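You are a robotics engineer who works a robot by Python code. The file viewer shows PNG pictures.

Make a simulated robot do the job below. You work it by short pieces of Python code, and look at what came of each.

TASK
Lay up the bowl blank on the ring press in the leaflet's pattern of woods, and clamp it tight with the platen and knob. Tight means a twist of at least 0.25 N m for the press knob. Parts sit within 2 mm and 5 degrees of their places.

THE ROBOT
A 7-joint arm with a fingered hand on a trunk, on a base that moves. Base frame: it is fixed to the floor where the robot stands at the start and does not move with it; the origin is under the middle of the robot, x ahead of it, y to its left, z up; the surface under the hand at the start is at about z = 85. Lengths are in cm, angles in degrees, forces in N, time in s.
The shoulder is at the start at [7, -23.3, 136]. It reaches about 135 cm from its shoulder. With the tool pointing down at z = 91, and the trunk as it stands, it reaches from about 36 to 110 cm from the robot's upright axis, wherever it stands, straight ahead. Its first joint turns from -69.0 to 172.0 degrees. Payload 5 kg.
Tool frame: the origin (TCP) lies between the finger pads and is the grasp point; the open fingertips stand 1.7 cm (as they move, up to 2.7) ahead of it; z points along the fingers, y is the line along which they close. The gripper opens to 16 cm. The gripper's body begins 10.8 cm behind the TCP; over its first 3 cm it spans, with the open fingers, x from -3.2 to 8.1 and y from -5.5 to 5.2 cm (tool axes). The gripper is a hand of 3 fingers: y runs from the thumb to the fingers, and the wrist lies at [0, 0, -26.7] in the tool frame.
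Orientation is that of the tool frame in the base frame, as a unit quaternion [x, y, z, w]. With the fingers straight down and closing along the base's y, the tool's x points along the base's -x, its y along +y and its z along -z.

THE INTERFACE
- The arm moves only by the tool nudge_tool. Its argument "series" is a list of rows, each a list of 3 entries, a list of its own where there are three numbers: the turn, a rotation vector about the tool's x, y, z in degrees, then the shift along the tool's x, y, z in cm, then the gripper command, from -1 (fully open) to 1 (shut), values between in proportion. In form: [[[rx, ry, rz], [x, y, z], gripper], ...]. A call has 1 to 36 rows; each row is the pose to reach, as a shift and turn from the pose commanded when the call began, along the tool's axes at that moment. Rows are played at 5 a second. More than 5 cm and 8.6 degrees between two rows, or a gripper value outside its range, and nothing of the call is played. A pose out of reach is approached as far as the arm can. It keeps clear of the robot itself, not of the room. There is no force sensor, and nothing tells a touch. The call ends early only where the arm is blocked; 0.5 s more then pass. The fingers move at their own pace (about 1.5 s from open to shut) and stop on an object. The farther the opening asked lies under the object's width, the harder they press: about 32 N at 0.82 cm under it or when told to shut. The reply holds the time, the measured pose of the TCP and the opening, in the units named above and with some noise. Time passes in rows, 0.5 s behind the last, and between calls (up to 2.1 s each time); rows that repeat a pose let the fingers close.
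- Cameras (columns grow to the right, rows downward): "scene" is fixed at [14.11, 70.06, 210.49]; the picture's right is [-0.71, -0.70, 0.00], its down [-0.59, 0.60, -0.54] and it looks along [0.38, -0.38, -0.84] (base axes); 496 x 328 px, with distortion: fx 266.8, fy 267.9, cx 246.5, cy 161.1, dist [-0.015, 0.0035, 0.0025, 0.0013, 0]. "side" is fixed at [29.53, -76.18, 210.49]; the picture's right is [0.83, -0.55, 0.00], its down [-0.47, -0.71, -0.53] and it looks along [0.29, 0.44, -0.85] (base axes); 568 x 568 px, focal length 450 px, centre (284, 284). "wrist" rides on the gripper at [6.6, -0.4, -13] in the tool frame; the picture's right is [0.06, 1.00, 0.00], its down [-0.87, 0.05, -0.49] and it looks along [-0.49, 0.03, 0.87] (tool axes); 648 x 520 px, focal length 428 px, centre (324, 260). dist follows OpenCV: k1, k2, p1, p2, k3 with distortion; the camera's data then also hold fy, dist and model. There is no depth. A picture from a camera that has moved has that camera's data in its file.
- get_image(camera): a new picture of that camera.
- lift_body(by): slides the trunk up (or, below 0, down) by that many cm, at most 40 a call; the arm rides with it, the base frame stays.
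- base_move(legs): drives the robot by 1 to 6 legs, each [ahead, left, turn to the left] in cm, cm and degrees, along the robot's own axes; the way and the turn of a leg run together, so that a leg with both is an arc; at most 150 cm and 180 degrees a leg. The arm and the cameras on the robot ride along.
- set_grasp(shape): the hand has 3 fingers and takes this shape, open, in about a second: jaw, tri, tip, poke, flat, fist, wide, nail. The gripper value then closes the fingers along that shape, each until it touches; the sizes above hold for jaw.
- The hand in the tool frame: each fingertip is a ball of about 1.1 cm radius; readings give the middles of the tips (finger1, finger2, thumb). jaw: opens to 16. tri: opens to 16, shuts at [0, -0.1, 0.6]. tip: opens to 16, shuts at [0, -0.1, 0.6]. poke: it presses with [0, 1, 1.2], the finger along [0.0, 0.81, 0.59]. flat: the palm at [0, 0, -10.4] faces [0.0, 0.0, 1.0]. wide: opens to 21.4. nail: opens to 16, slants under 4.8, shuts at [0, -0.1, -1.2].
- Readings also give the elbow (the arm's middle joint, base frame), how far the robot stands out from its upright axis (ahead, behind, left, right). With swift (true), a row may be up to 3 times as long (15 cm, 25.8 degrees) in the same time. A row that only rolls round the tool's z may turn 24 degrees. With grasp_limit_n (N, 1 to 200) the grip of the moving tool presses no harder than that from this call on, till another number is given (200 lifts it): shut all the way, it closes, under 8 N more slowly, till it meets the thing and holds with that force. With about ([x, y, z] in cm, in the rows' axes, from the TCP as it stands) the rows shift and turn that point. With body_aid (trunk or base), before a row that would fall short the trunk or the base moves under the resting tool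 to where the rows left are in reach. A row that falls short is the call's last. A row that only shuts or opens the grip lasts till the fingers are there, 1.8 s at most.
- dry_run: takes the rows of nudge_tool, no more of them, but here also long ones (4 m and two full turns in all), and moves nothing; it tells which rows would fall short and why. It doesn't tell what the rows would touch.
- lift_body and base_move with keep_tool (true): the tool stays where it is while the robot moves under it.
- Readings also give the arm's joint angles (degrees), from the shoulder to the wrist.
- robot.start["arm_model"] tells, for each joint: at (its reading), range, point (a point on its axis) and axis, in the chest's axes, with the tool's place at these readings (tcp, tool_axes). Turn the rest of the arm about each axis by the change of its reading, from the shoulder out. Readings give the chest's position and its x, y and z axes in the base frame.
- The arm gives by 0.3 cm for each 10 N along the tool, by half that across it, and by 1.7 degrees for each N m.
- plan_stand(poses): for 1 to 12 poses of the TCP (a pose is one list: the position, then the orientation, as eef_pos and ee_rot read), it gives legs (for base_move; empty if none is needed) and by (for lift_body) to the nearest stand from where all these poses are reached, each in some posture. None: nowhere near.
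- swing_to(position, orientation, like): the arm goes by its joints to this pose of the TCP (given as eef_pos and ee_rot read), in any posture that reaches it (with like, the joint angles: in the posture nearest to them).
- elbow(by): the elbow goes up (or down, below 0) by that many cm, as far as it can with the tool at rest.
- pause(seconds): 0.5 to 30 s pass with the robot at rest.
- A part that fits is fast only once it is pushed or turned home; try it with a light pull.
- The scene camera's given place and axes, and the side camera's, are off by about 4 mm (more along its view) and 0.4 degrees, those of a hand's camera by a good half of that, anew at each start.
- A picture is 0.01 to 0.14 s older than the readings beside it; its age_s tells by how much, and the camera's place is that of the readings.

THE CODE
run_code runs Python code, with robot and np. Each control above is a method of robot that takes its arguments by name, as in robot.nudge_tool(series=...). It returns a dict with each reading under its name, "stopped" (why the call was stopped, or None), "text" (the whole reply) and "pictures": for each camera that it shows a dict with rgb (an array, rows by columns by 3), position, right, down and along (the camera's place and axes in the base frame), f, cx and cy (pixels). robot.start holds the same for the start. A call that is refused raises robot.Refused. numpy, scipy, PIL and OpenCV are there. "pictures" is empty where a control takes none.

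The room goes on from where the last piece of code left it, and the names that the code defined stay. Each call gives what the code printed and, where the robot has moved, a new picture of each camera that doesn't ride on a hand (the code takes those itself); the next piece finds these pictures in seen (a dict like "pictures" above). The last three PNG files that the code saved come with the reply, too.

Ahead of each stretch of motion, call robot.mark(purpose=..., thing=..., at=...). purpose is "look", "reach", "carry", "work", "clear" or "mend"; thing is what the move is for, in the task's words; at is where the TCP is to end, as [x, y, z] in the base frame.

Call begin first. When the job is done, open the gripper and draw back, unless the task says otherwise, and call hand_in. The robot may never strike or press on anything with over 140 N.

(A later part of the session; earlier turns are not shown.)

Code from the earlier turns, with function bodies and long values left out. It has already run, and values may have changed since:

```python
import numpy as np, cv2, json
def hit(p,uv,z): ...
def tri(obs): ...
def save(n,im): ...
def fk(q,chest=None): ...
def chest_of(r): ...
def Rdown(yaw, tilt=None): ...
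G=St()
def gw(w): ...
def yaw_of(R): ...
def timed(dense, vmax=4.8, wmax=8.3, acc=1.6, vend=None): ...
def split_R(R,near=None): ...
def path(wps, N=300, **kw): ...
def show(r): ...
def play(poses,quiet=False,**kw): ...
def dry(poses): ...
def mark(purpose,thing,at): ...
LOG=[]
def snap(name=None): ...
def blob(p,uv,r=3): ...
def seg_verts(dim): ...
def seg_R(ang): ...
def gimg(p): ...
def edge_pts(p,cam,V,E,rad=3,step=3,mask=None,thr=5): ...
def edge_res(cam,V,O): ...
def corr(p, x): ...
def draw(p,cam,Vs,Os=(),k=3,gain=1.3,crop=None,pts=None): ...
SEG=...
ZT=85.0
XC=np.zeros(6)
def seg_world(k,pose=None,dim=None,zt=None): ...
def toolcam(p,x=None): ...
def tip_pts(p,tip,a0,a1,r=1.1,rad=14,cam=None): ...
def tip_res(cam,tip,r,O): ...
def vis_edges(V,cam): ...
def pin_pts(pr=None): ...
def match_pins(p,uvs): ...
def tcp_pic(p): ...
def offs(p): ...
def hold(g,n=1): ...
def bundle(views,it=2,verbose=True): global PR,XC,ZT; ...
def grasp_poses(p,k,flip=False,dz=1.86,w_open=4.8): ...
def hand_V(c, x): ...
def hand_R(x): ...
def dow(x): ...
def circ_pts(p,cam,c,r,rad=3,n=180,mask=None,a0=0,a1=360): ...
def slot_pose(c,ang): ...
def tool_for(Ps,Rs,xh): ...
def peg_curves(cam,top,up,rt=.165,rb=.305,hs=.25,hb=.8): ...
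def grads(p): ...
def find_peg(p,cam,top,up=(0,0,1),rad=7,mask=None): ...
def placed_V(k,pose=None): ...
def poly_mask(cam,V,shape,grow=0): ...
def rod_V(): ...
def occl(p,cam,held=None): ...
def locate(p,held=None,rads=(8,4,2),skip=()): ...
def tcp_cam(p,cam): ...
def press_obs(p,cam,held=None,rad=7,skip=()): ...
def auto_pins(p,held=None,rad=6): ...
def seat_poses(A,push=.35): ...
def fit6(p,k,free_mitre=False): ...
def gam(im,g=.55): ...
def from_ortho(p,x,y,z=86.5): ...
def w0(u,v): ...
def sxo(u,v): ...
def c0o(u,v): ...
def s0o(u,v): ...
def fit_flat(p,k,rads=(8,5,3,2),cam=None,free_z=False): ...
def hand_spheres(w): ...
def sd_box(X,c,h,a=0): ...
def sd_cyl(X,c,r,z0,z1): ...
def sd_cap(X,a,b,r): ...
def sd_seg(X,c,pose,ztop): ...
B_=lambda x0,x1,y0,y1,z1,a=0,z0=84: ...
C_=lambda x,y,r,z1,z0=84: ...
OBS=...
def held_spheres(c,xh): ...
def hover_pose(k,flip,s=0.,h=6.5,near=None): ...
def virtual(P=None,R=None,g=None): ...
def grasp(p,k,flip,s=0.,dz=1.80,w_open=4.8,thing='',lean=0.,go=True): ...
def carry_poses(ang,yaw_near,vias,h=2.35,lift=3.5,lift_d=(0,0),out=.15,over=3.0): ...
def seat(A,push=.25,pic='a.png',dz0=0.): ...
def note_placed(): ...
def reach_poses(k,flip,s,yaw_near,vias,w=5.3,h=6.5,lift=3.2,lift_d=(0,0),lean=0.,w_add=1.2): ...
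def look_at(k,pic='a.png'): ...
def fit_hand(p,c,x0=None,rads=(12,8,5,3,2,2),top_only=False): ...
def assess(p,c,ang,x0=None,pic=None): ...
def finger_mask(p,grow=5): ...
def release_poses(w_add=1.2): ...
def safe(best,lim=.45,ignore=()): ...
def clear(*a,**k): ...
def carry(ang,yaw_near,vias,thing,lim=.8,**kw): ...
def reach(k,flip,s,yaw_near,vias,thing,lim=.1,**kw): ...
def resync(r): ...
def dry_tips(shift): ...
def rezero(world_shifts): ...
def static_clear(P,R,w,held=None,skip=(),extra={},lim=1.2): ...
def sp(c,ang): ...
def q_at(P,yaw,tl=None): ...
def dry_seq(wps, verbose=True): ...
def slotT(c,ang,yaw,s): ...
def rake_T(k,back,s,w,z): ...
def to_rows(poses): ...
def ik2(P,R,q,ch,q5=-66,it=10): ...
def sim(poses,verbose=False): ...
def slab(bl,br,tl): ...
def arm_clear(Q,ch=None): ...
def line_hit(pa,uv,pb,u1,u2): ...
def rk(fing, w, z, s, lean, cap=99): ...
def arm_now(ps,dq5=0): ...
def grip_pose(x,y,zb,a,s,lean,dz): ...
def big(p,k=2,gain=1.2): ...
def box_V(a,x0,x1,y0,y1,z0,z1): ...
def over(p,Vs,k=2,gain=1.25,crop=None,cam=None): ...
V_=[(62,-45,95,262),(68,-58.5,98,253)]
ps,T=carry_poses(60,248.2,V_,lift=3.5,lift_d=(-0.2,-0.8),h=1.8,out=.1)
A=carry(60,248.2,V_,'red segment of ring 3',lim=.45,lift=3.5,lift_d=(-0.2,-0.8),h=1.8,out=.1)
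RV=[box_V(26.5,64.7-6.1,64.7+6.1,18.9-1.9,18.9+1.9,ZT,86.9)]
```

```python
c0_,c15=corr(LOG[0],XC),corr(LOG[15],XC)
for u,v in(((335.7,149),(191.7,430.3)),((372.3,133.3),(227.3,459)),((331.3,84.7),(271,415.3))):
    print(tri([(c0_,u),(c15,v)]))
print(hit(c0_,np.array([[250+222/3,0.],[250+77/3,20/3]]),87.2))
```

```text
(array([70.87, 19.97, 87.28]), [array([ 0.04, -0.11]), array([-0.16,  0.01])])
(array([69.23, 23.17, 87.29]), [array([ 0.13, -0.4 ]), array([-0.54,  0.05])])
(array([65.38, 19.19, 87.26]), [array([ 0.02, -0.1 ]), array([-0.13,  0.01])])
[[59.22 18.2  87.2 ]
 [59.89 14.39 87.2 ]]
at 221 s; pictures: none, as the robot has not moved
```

```python
OBS['restbase']=lambda X:sd_box(X,np.array([64.93,18.96,85.5]),np.array([5.8,1.8,1.8]),27)
RV=[box_V(27,64.93-5.8,64.93+5.8,18.96-1.8,18.96+1.8,ZT,87.3)]
x,y,a=SEG['Sm1']
for w in(2.95,4.2,4.4,4.8):
    P,R=grip_pose(x,y,ZT,a,-1.85,5,1.88); print(w,static_clear(P,R,w,lim=3))
V_=[(72.5,-57,100.3,249),(71.5,-29,100.5,256),(67.5,5,100.3,266),(64.5,22,97,272)]
rel,ps,T=reach_poses('Sm1',False,-1.85,273,V_,w=4.7,w_add=1.0,lift=5,lift_d=(-0.35,0),lean=5)
print(T,[(p[0].round(1).tolist(),round(yaw_of(p[1]))) for p in ps]); print(G.best); arm_now(ps); dry(rel+ps)
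```

```text
2.95 {'restbase': (0.76, 5), 'post': (2.51, 25), 'Sm1': (-0.32, 30)}
4.2 {'restbase': (0.4, 5), 'post': (2.25, 25), 'Sm1': (0.3, 30)}
4.4 {'restbase': (0.35, 5), 'post': (2.21, 25), 'Sm1': (0.4, 30)}
4.8 {'restbase': (0.25, 4), 'post': (2.13, 25), 'Sm1': (0.6, 30)}
 clearance {'rod': (0.49, 0, 'hand38'), 'Mr2': (0.47, 0, 'hand15'), 'Mm1': (0.77, 0, 'hand0'), 'Sr1': (0.21, 0, 'hand15')}
sim rows 24 min [  78.   48. -125.   87.  -75.  -27. -161.] max [  92.  135. -106.  142.  -49.    6.  -63.] end [  88.   48. -124.  131.  -66.  -27.  -64.] err 0.0 elbow [ 86.  -2. 148.]
 arm {'wall': 9.9, 'leaflet': 8.8}
[64.13 27.58 93.42] [([74.5, -61.4, 94.4], -113), ([74.4, -61.4, 96.7], -113), ([73.9, -61.0, 99.0], -113), ([72.6, -57.7, 100.2], -111), ([72.2, -53.0, 100.4], -110), ([72.0, -48.3, 100.4], -108), ([71.9, -43.6, 100.5], -107), ([71.8, -38.9, 100.5], -106), ([71.7, -34.2, 100.5], -105), ([71.5, -29.5, 100.5], -104), ([71.2, -24.9, 100.5], -103), ([70.8, -20.2, 100.5], -102), ([70.3, -15.5, 100.5], -100), ([69.7, -10.9, 100.4], -99), ([69.1, -6.2, 100.4], -98), ([68.5, -1.6, 100.4], -96), ([67.8, 3.1, 100.3], -95), ([67.1, 7.7, 100.2], -93), ([66.2, 12.3, 99.6], -91), ([65.3, 16.8, 98.6], -90), ([64.6, 21.2, 97.3], -88), ([64.3, 24.8, 95.5], -87), ([64.2, 26.8, 94.0], -87), ([64.1, 27.6, 93.4], -87)]
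{'rod': (0.49, 0, 'hand38'), 'Mr2': (0.47, 0, 'hand15'), 'Mm1': (0.77, 0, 'hand0'), 'Sr1': (0.21, 0, 'hand15')}
 as is: end [-66. 147.  25. 133. -38. -24. -59.] arm {'wall': 11.6}
26 every row is in reach
fingertips at the last pose, as now bent (base frame): [[65.7, 25.3, 93.0], [62.8, 25.1, 92.8], [64.0, 30.0, 93.0]]
at 221 s; pictures: scene, side
```

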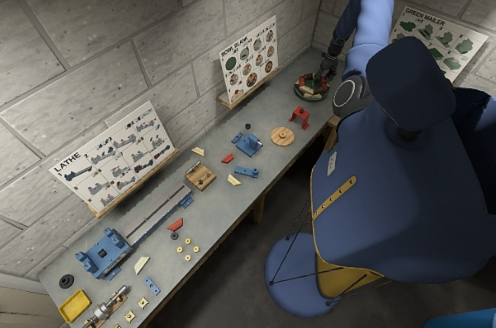

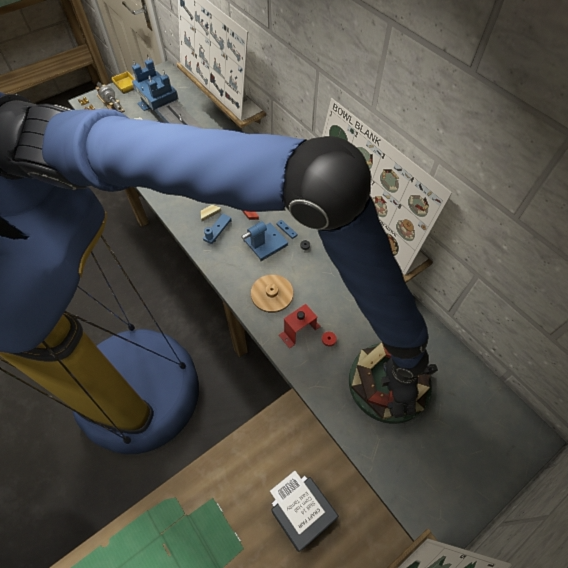

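```python
print(reach('Sm1',False,-1.85,273,V_,'maple segment of ring 3',w=4.7,w_add=1.0,lift=5,lift_d=(-0.35,0),lean=5))
save('b.png',over(G.W,RV)); print(G.r['elbow'])
```

```text
clearance {'rod': (0.49, 0, 'hand38'), 'Mr2': (0.47, 0, 'hand15'), 'Mm1': (0.77, 0, 'hand0'), 'Sr1': (0.21, 0, 'hand15')}
sim rows 24 min [  78.   48. -125.   87.  -75.  -27. -161.] max [  92.  135. -106.  142.  -49.    6.  -63.] end [  88.   48. -124.  131.  -66.  -27.  -64.] err 0.0 elbow [ 86.  -2. 148.]
 arm {'wall': 9.9, 'leaflet': 8.8}
t 230.6 pos [64.0, 27.69, 93.3] yaw/tilt [272.87   0.35  -4.69   0.  ] w 4.47 q [80.1, 51.0, -112.3, 132.5, -73.7, -29.2, -63.0] stopped None
  err [-0.13  0.11 -0.12] tips [[1.48, 3.41, 0.67], [-1.52, 3.4, 0.72], [-0.03, -3.5, 0.57]]
 found Sm1 [ 66.06  27.46 -86.91] 116 0.11 was [ 65.98  27.58 -86.94] offs (array([ 0.02,  0.09, -0.11]), array([ 0.02,  0.14, -0.3 ]))
(116, np.float64(0.11386128550363761))
[85.51, -4.35, 142.83]
at 231 s; pictures: scene, side, a.png, b.png
```

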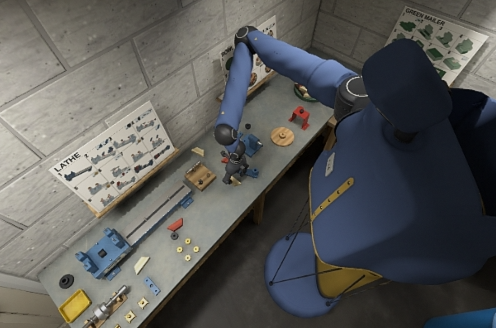

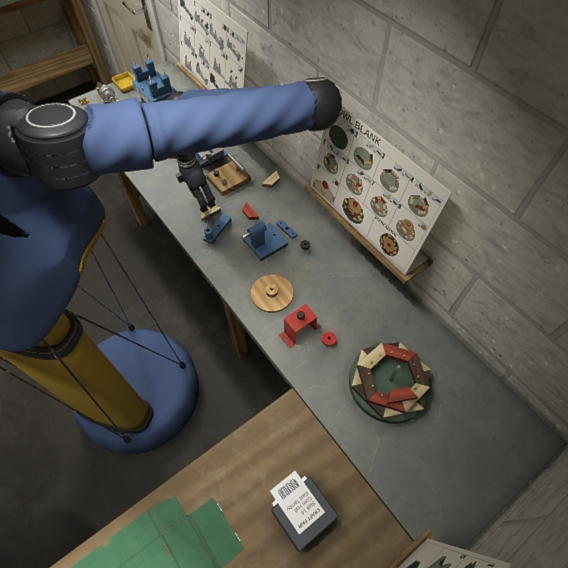

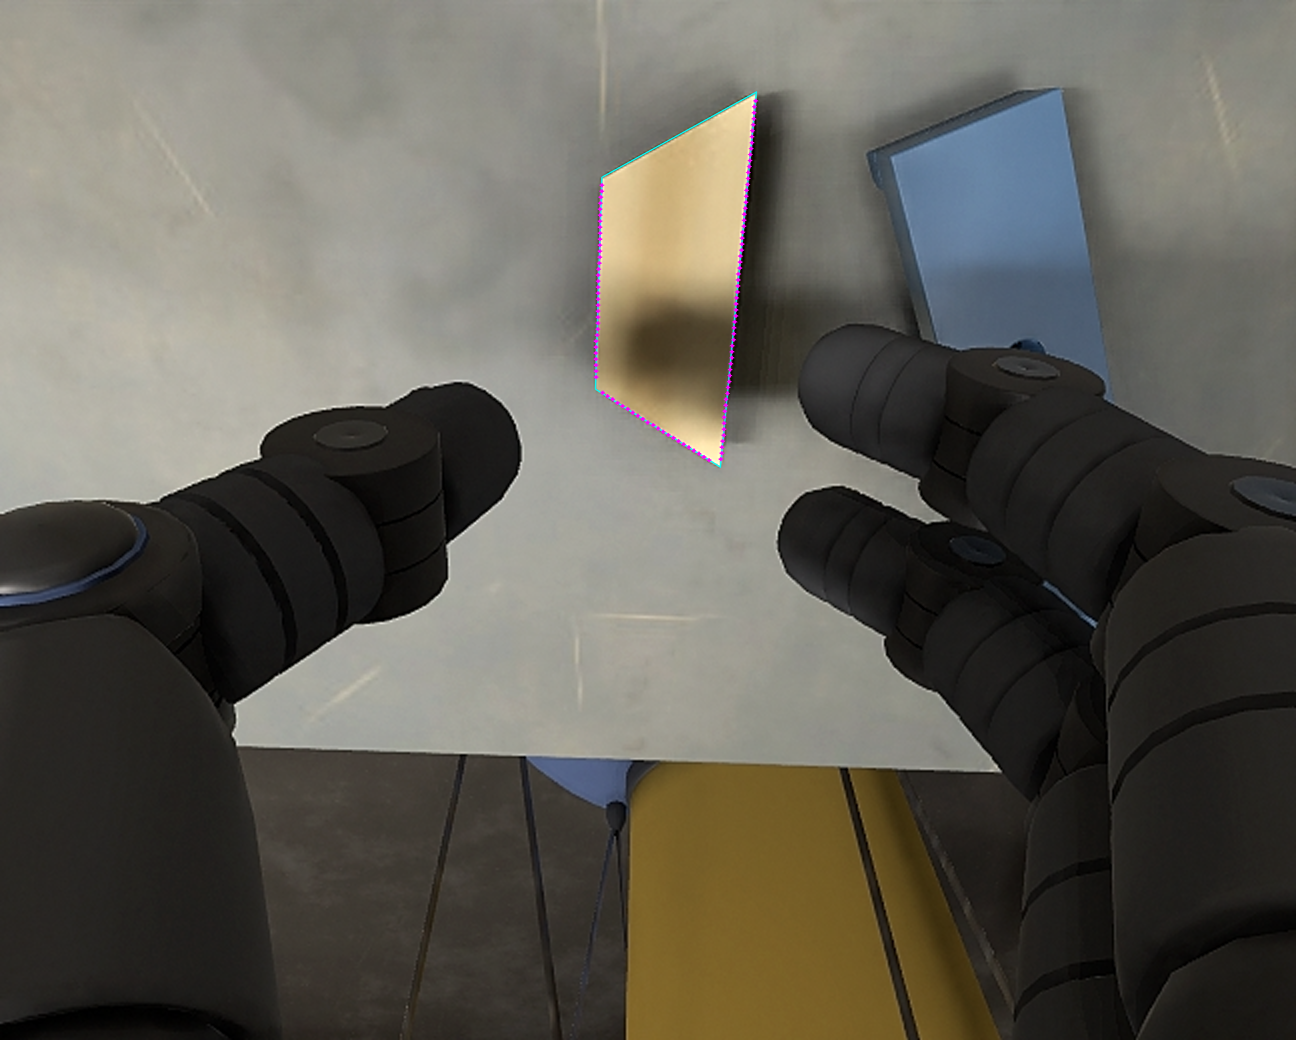

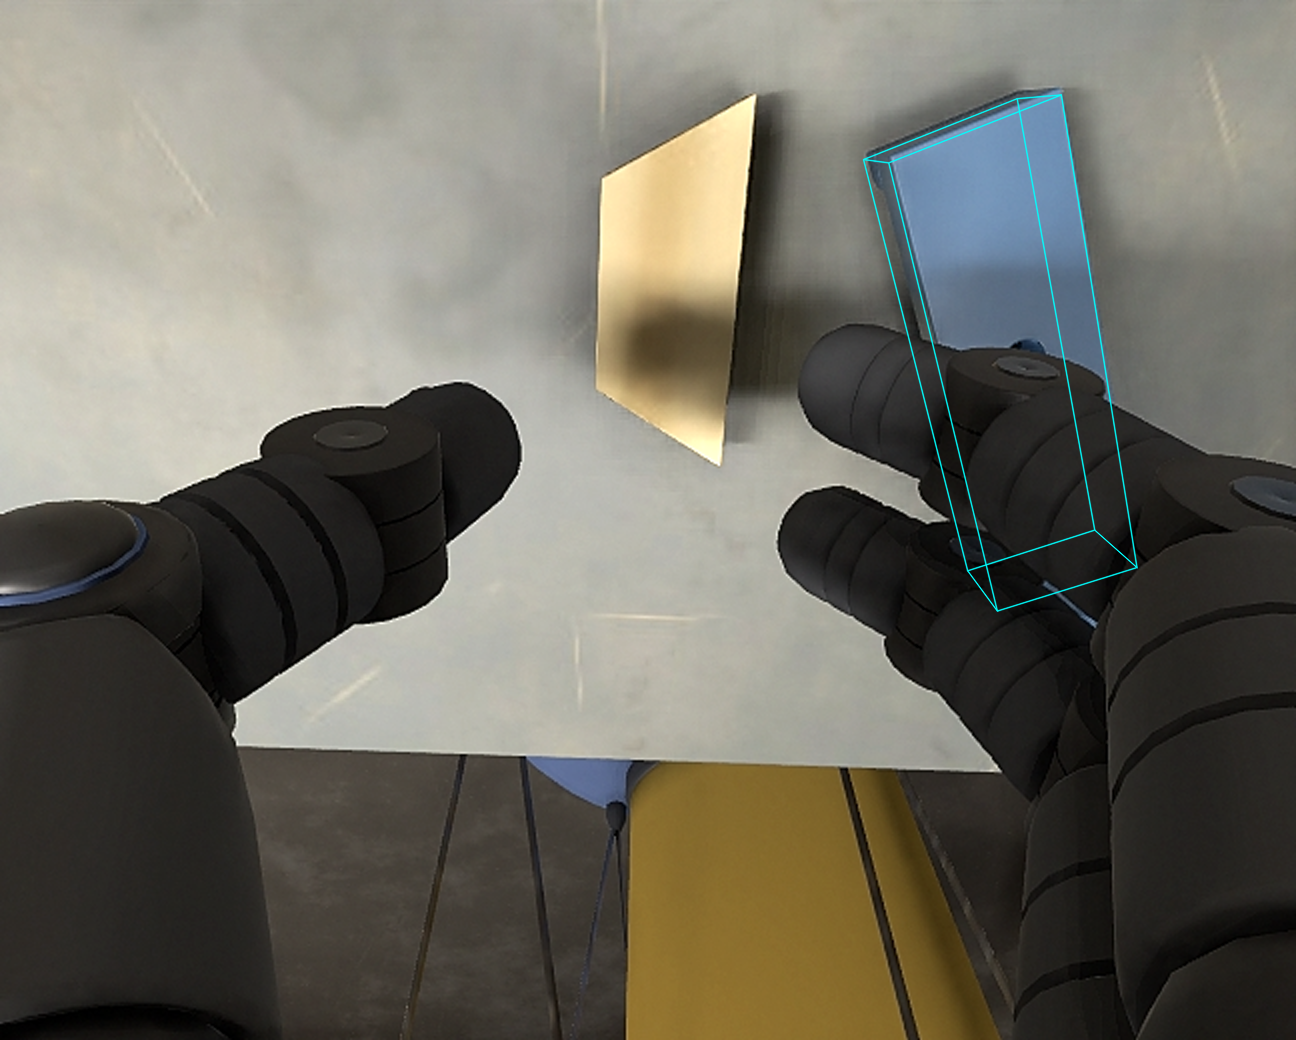

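```python
ps=grasp(G.W,'Sm1',False,-1.85,dz=1.89,w_open=4.4,lean=5,go=False)
assert safe(G.best,.2)
xh=grasp(G.W,'Sm1',False,-1.85,dz=1.89,w_open=4.4,lean=5,thing='maple segment of ring 3')
V_=[(65,22,97,270),(68,5,101,255),(71,-29,101,220),(71.5,-46,99.5,198)]
ps,T=carry_poses(0,188.2,V_,lift=4,lift_d=(0,0.1),h=2.35,out=.15)
print(T,[(p[0].round(1).tolist(),round(yaw_of(p[1]))) for p in ps]); print(G.best); arm_now(ps)
```

```text
clearance {'restbase': (0.27, 4, 'hand4'), 'Sm1': (0.32, 4, 'hand30')}
 clearance {'restbase': (0.27, 4, 'hand4'), 'Sm1': (0.32, 4, 'hand30')}
t 233.0 pos [64.02, 27.25, 86.9] yaw/tilt [273.33   0.37  -4.8    0.  ] w 2.94 q [73.9, 50.6, -113.1, 127.3, -68.3, -34.0, -69.8] stopped None
  err [-0.14  0.04 -0.13] tips [[1.48, 2.4, 0.58], [-1.51, 2.53, 0.59], [0.03, -2.37, 0.42]]
 in hand [ 1.91  0.05  0.19  1.41 -5.29 -2.23] 154 0.09 [] expected [ 1.88 -0.06  0.27  0.   -5.    0.  ]
 piece in world [66.05 27.52 86.99] tilt [-1.49 -0.58  2.43]
 clearance {'rod': (0.81, 23, 'hand37'), 'restbase': (0.91, 0, 'hand5'), 'Sr1': (0.83, 23, 'piece')}
sim rows 24 min [  77.   50. -137.   95.  -79.  -33.  -92.] max [ 112.  131. -105.  142.  -65.   -5.  -63.] end [  89.  130. -114.   95.  -66.   -7.  -92.] err 0.0 elbow [ 34. -53. 150.]
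[ 72.55 -55.75  95.73] [([64.2, 27.3, 88.1], -87), ([64.2, 27.3, 90.3], -87), ([64.3, 26.6, 93.1], -87), ([64.7, 23.6, 96.1], -89), ([65.5, 19.5, 98.1], -92), ([66.3, 15.1, 99.5], -96), ([67.1, 10.7, 100.5], -100), ([67.9, 6.1, 101.0], -104), ([68.4, 1.5, 101.0], -108), ([68.9, -3.1, 101.0], -113), ([69.4, -7.7, 101.0], -117), ([69.9, -12.4, 101.0], -122), ([70.3, -17.0, 101.0], -127), ([70.6, -21.6, 101.0], -132), ([70.9, -26.3, 101.0], -137), ([71.1, -30.9, 101.0], -142), ([71.2, -35.5, 100.6], -148), ([71.3, -40.2, 100.1], -154), ([71.4, -44.8, 99.6], -160), ([71.7, -49.4, 99.3], -166), ([71.9, -53.5, 99.2], -171), ([72.3, -55.8, 98.6], -174), ([72.5, -55.8, 96.7], -174), ([72.6, -55.7, 95.7], -174)]
{'rod': (0.81, 23, 'hand37'), 'restbase': (0.91, 0, 'hand5'), 'Sr1': (0.83, 23, 'piece')}
 as is: end [ 100.  133. -112.   94.  -75.  -14.  -95.] arm {'wall': 10.6, 'leaflet': 5.5}
at 233 s; pictures: scene, side, a.png
```

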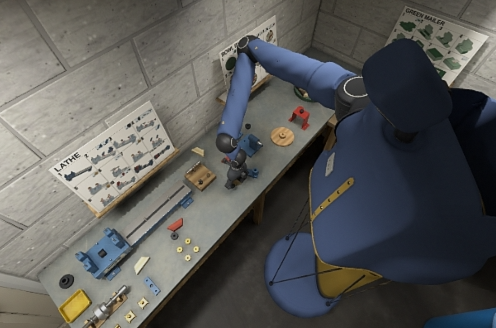

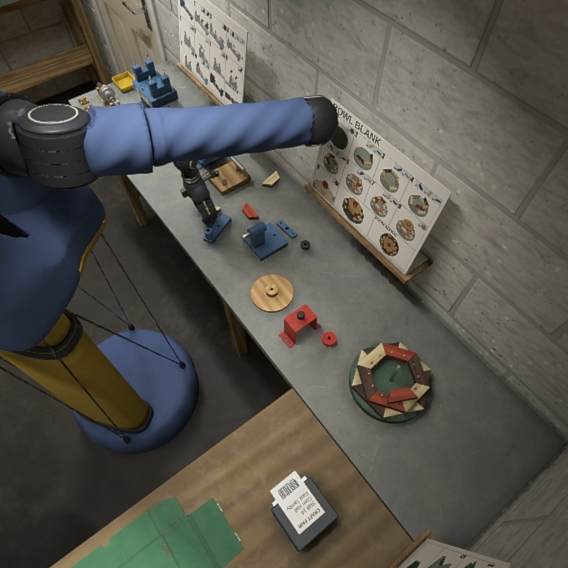

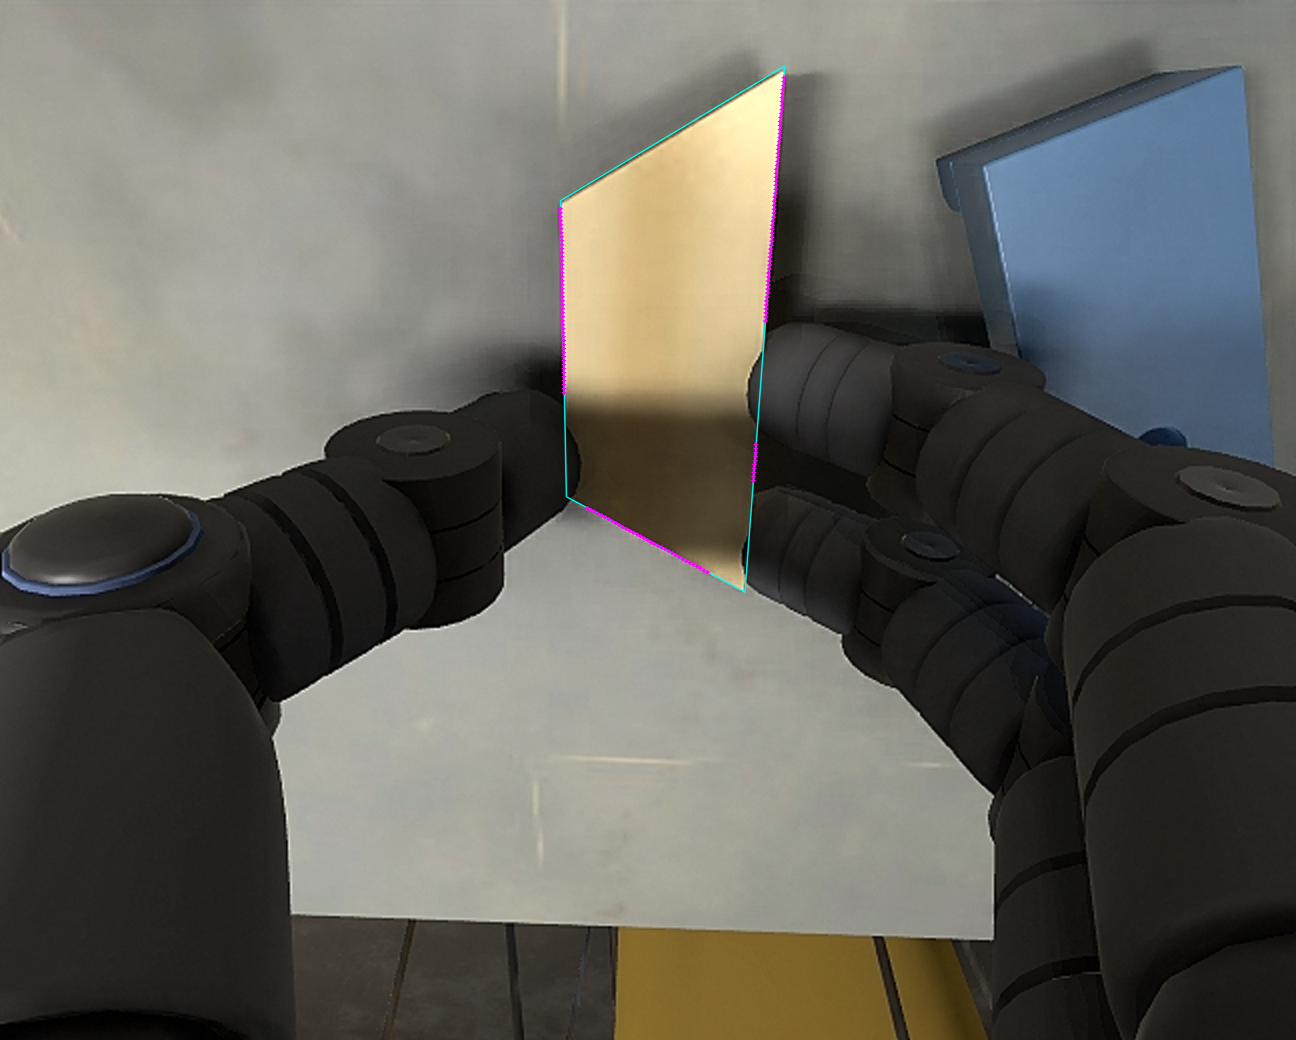

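```python
q=LOG[-1]
x2,O2,e2,_=fit_hand(q,'S',G.xh,rads=(3,2,2),top_only=True); print(x2,len(O2),e2)
P,Rt=tcp_pic(q); print(P+Rt@x2[:3])
qq=[p for p in LOG if p['name']=='Sr1 grasp'][0]; x3,O3,e3,_=fit_hand(qq,'S',np.array([1.9,.06,.23,.49,-4.78,-1.15]),rads=(3,2,2),top_only=True); print(x3,len(O3),e3); P,Rt=tcp_pic(qq); print(P+Rt@x3[:3])
save('a.png',np.hstack([draw(q,toolcam(q),[hand_V('S',x2)],[],k=4,gain=1.1,crop=(260,20,420,310)),over(q,RV,k=4,crop=(460,20,640,310))]))
```

```text
[ 1.91  0.05  0.18  1.49 -5.34 -2.22] 154 0.08503603992329167
[66.06 27.52 86.99]
[ 1.9   0.06  0.23  0.5  -4.78 -1.15] 154 0.08830942631023515
[ 62.6  -37.89  86.87]
at 233 s; pictures: a.png
```

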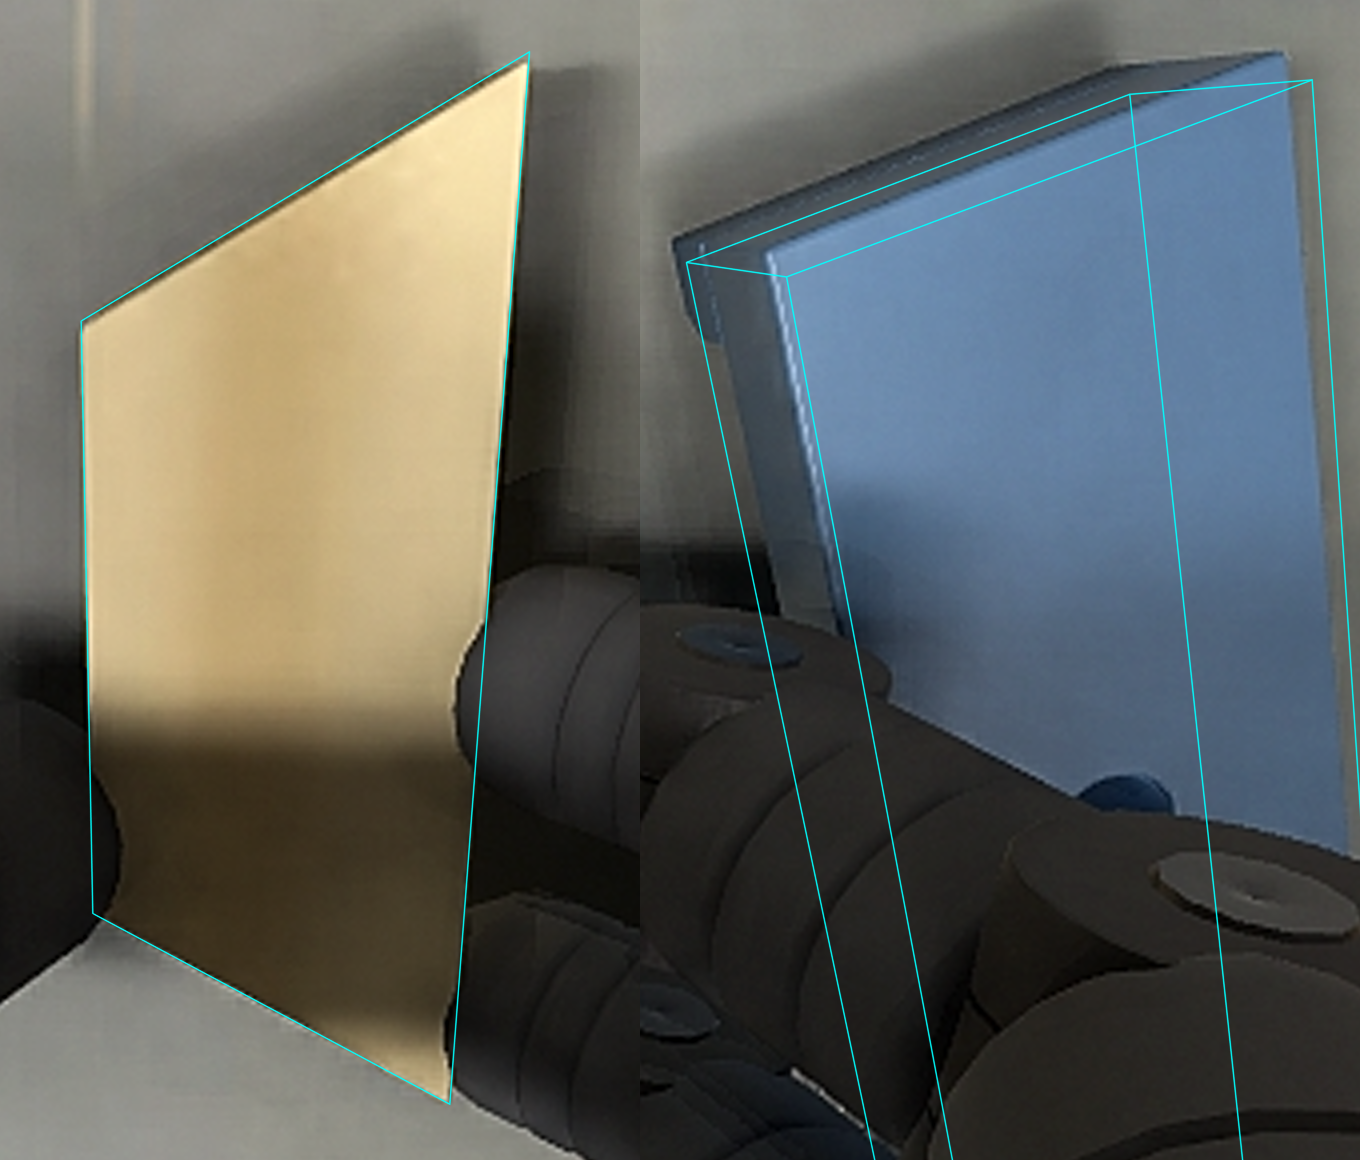

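```python
G.xh=G.xh+np.array([-.03,0,.07,0,0,0])
A=carry(0,188.2,V_,'maple segment of ring 3',lim=.45,lift=4,lift_d=(0,0.1),h=2.35,out=.15); print(A['ok'])
```

```text
clearance {'rod': (0.81, 23, 'hand37'), 'restbase': (0.91, 0, 'hand5'), 'Sr1': (0.83, 23, 'piece')}
sim rows 24 min [  77.   50. -137.   95.  -79.  -33.  -92.] max [ 112.  131. -105.  142.  -65.   -5.  -63.] end [  89.  130. -114.   95.  -66.   -7.  -92.] err 0.0 elbow [ 34. -53. 150.]
t 239.0 pos [72.51, -55.82, 95.81] yaw/tilt [185.76  -5.35  -0.11  -0.  ] w 2.93 q [90.1, 130.5, -114.4, 95.2, -65.8, -7.8, -91.7] stopped None
  err [-0.04 -0.05  0.01] tips [[1.48, 2.4, 0.58], [-1.5, 2.49, 0.41], [0.03, -2.37, 0.42]]
 in hand [ 1.88  0.03  0.21  0.16 -3.82 -2.27] 155 0.14 []
 locate: shift [-0.01 -0.05  0.1 ] turn [ 0.23  0.13 -0.01] pegs [[0.9, -0.7], [0.7, -0.1]] rim 0 edges {'Lw1': (31, 0.16), 'Lw3': (10, 0.34), 'Lm3': (12, 0.32), 'Mr2': (27, 0.88), 'Mw2': (37, 0.34), 'Mr1': (36, 0.08), 'Mm2': (27, 0.16), 'Mw1': (17, 0.97), 'Sr1': (45, 1.01)}
 piece - seat (along, outward, up) [ 0.07 -0.01  2.39] turn [ 1.31  0.95 -0.22] tcp-cmd [ 0.13 -0.01 -0.05]
True
at 239 s; pictures: scene, side, a.png
```

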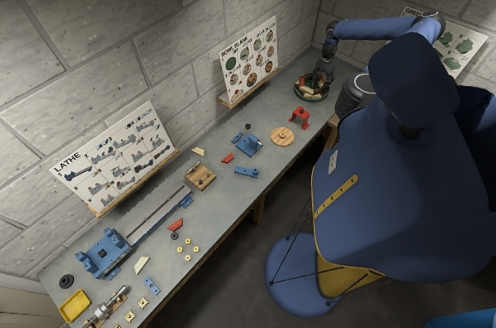

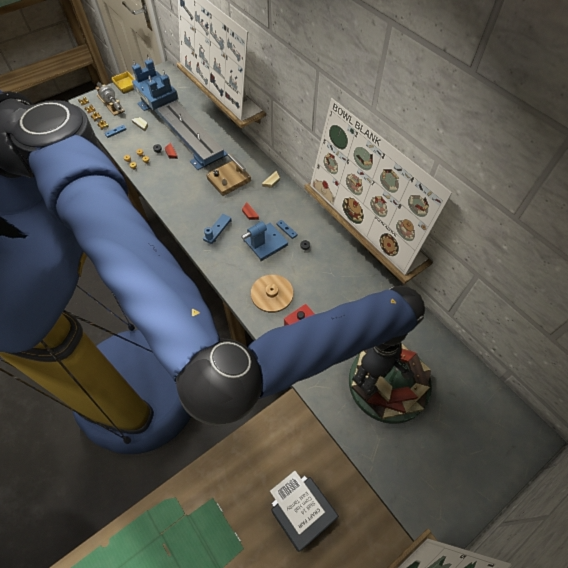

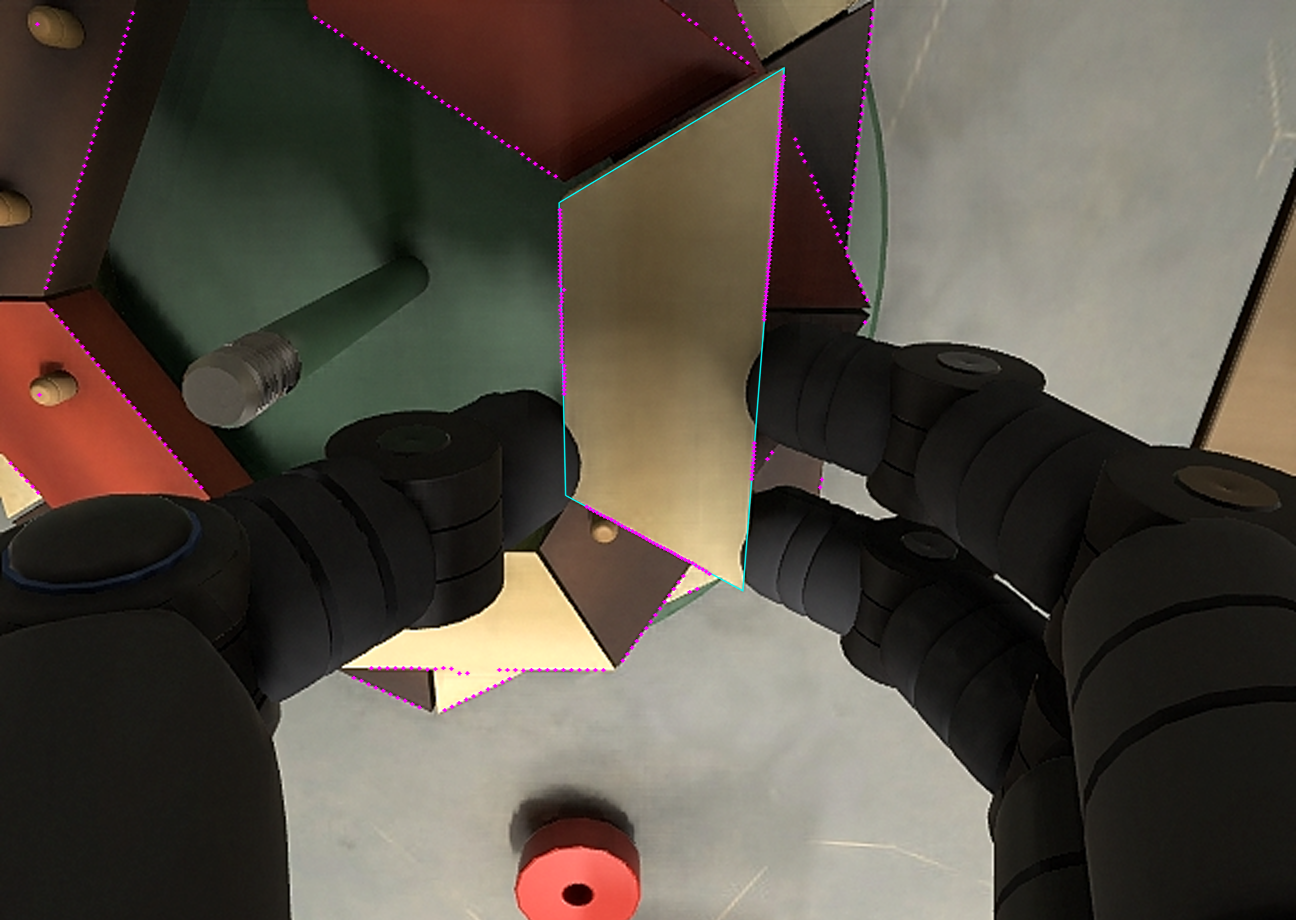

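```python
A['xh']=np.array([1.88,.04,.23,1.0,-4.9,-2.25])
seat(A,pic='b.png',push=.33); print(static_clear(G.B['P'],G.B['R'],2.95,lim=1))
```

```text
t 240.9 pos [72.55, -55.98, 93.47] yaw/tilt [186.49  -5.43  -0.23  -0.  ] w 2.93 q [91.4, 129.8, -117.4, 93.8, -63.7, -8.3, -92.8] stopped None
  err [-0.01 -0.14  0.37] tips [[1.56, 2.32, 0.54], [-1.51, 2.49, 0.45], [0.03, -2.37, 0.42]]
 in hand [ 1.78 -0.01  0.27 -1.96 -2.49 -2.44] 149 0.09 []
 locate: shift [-0.08 -0.07  0.  ] turn [-0.07  0.1   0.19] pegs [[-0.3, -0.5], [0.3, 0.2]] rim 0 edges {'Lw1': (33, 0.32), 'Lw3': (10, 0.83), 'Lm3': (18, 0.2), 'Mr2': (35, 0.61), 'Mw2': (16, 0.33), 'Mr1': (11, 0.84), 'Mm2': (37, 0.24), 'Mw1': (33, 0.75), 'Sr1': (51, 0.7)}
 piece - seat (along, outward, up) [0.09 0.03 0.04] turn [3.37 2.76 0.54] tcp-cmd [ 0.04 -0.03  0.36]
{'rod': (0.32, 39), 'Mr2': (0.52, 0), 'Mw1': (0.16, 15)}
at 241 s; pictures: scene, side, b.png
```

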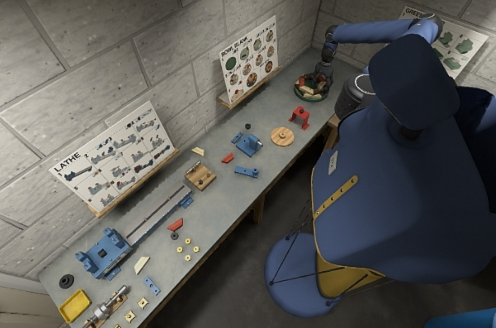

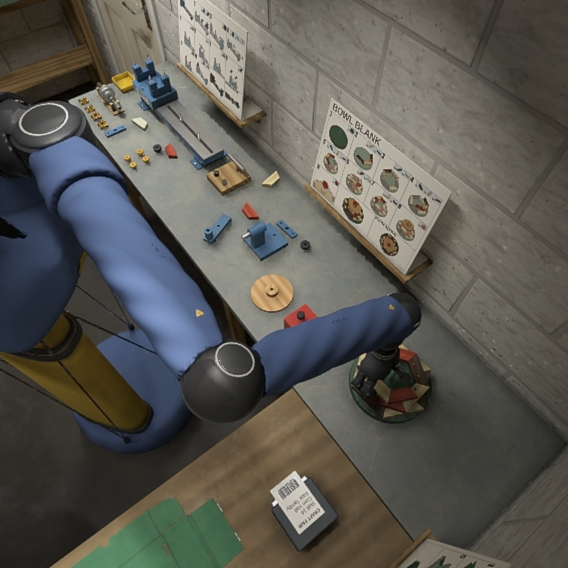

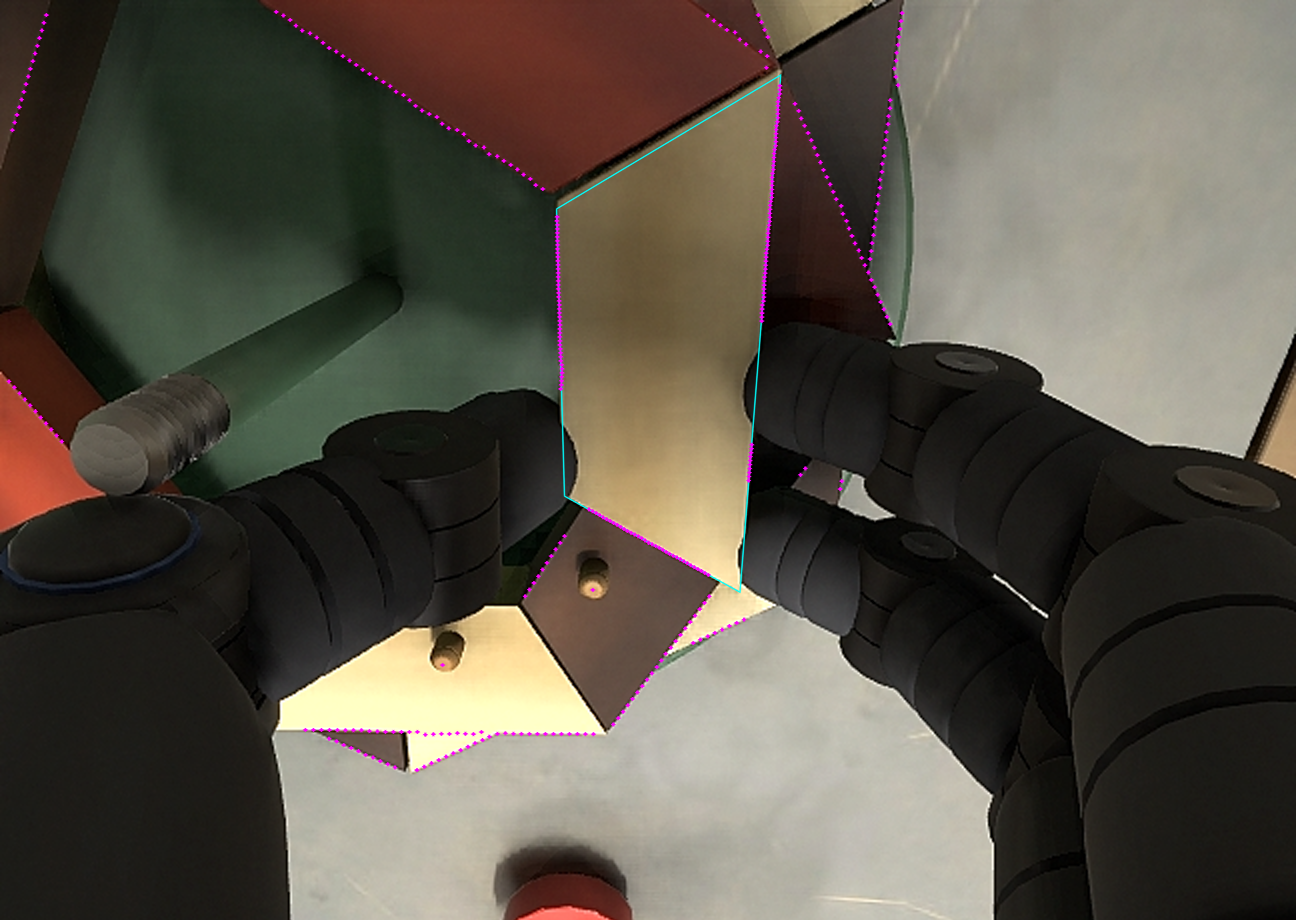

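```python
note_placed()
V_=[(73,-49,100.3,182),(76,-28,101,165),(79,3,101.3,135),(86.5,20,98.5,115)]
rel,ps,T=reach_poses('Sm2',False,1.85,107.4,V_,w=4.8,w_add=1.0,lift=5,lift_d=(-0.1,0.35),lean=-5)
print(T,[(p[0].round(1).tolist(),round(yaw_of(p[1]))) for p in ps]); print(G.best); arm_now(ps)
x,y,a=SEG['Sm2']; P,R=grip_pose(x,y,ZT,a,1.85,-5,1.88); print(static_clear(P,R,4.6,lim=4))
with virtual(*ps[-1]): ps2=path([(P,a,-5*Rdown(a)[:,1],gw(4.6))]); clear(ps2,lim=4)
for q5 in(-80,-66,-50,-35):
    q=np.array(G.r['joint angles']); ch=chest_of(G.r); Q=[]
    for P_,R_,g in ps+ps2: q,e=ik2(P_,R_,q,ch,q5=q5); Q.append(q)
    print(q5,q.round(),fk(q,ch)[2][3].round(),end=''); arm_clear(Q)
dry(rel+ps+ps2)
BV=[box_V(3,73.2,85,31.7,43.3,ZT,89.1),box_V(3,83.5,85.5,33,44,89,93.2)]
save('a.png',over(LOG[23],BV)); save('b.png',over(LOG[0],BV))
```

```text
clearance {'rod': (0.31, 0, 'hand39'), 'Mr2': (0.78, 0, 'hand0'), 'Mw1': (0.5, 0, 'hand15'), 'Sm1': (0.31, 0, 'hand30')}
sim rows 23 min [  73.   59. -116.   94.  -75.  -17.  -93.] max [ 92. 130. -95. 129. -65.  -7.  65.] end [  83.   59. -108.  102.  -65.  -13.   65.] err 0.0 elbow [ 84. -12. 146.]
 arm {'wall': 5.7, 'leaflet': 4.2, 'leaflet2': 9.4}
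[91.5  27.58 93.42] [([72.5, -55.8, 94.5], -174), ([72.5, -55.7, 96.8], -174), ([72.5, -54.8, 99.0], -174), ([72.8, -51.1, 100.0], -177), ([73.3, -46.4, 100.5], -180), ([74.0, -41.7, 100.7], 177), ([74.7, -37.0, 100.8], 173), ([75.4, -32.2, 100.9], 169), ([76.1, -27.5, 101.0], 165), ([76.5, -22.8, 101.1], 160), ([76.9, -18.0, 101.1], 156), ([77.2, -13.3, 101.2], 152), ([77.6, -8.5, 101.2], 147), ([78.1, -3.8, 101.3], 142), ([78.7, 0.9, 101.3], 137), ([79.6, 5.6, 101.2], 132), ([81.3, 10.0, 100.8], 127), ([83.3, 14.2, 100.0], 122), ([85.6, 18.3, 99.0], 117), ([87.8, 22.3, 97.5], 113), ([89.8, 25.2, 95.5], 110), ([91.0, 26.9, 94.0], 108), ([91.5, 27.6, 93.4], 107)]
{'rod': (0.31, 0, 'hand39'), 'Mr2': (0.78, 0, 'hand0'), 'Mw1': (0.5, 0, 'hand15'), 'Sm1': (0.31, 0, 'hand30')}
 as is: end [ 76.  59. -99. 102. -69. -15.  63.] arm {'wall': 5.4, 'leaflet': 4.0, 'leaflet2': 9.5}
{'block': (1.67, 7), 'bar': (0.68, 10), 'Sm2': (0.5, 30)}
 clearance {'block': (1.67, 3, 'hand7'), 'bar': (0.68, 3, 'hand10'), 'Sm2': (0.5, 3, 'hand30')}
-80 [ 51.  57. -69.  96. -76. -26.  55.] [ 80. -14. 131.] arm {'wall': 4.0, 'leaflet': 3.3, 'leaflet2': 9.7}
-66 [  72.   57. -101.   98.  -63.  -17.   60.] [ 83. -12. 140.] arm {'wall': 5.2, 'leaflet': 3.3, 'leaflet2': 9.4}
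-50 [  92.   52. -131.   99.  -49.   -9.   68.] [ 86.  -6. 150.] arm {'wall': 6.4, 'leaflet': 4.4, 'leaflet2': 9.3}
-35 [-66. 144.  17. 102. -26.  -2.  80.] [ 84.   5. 167.] arm {'wall': 5.4, 'leaflet': 12.0, 'leaflet2': 7.6}
29 every row is in reach
fingertips at the last pose, as now bent (base frame): [[89.3, 29.3, 86.2], [92.1, 30.2, 86.5], [92.1, 25.2, 86.5]]
at 241 s; pictures: scene, side, a.png, b.png
```

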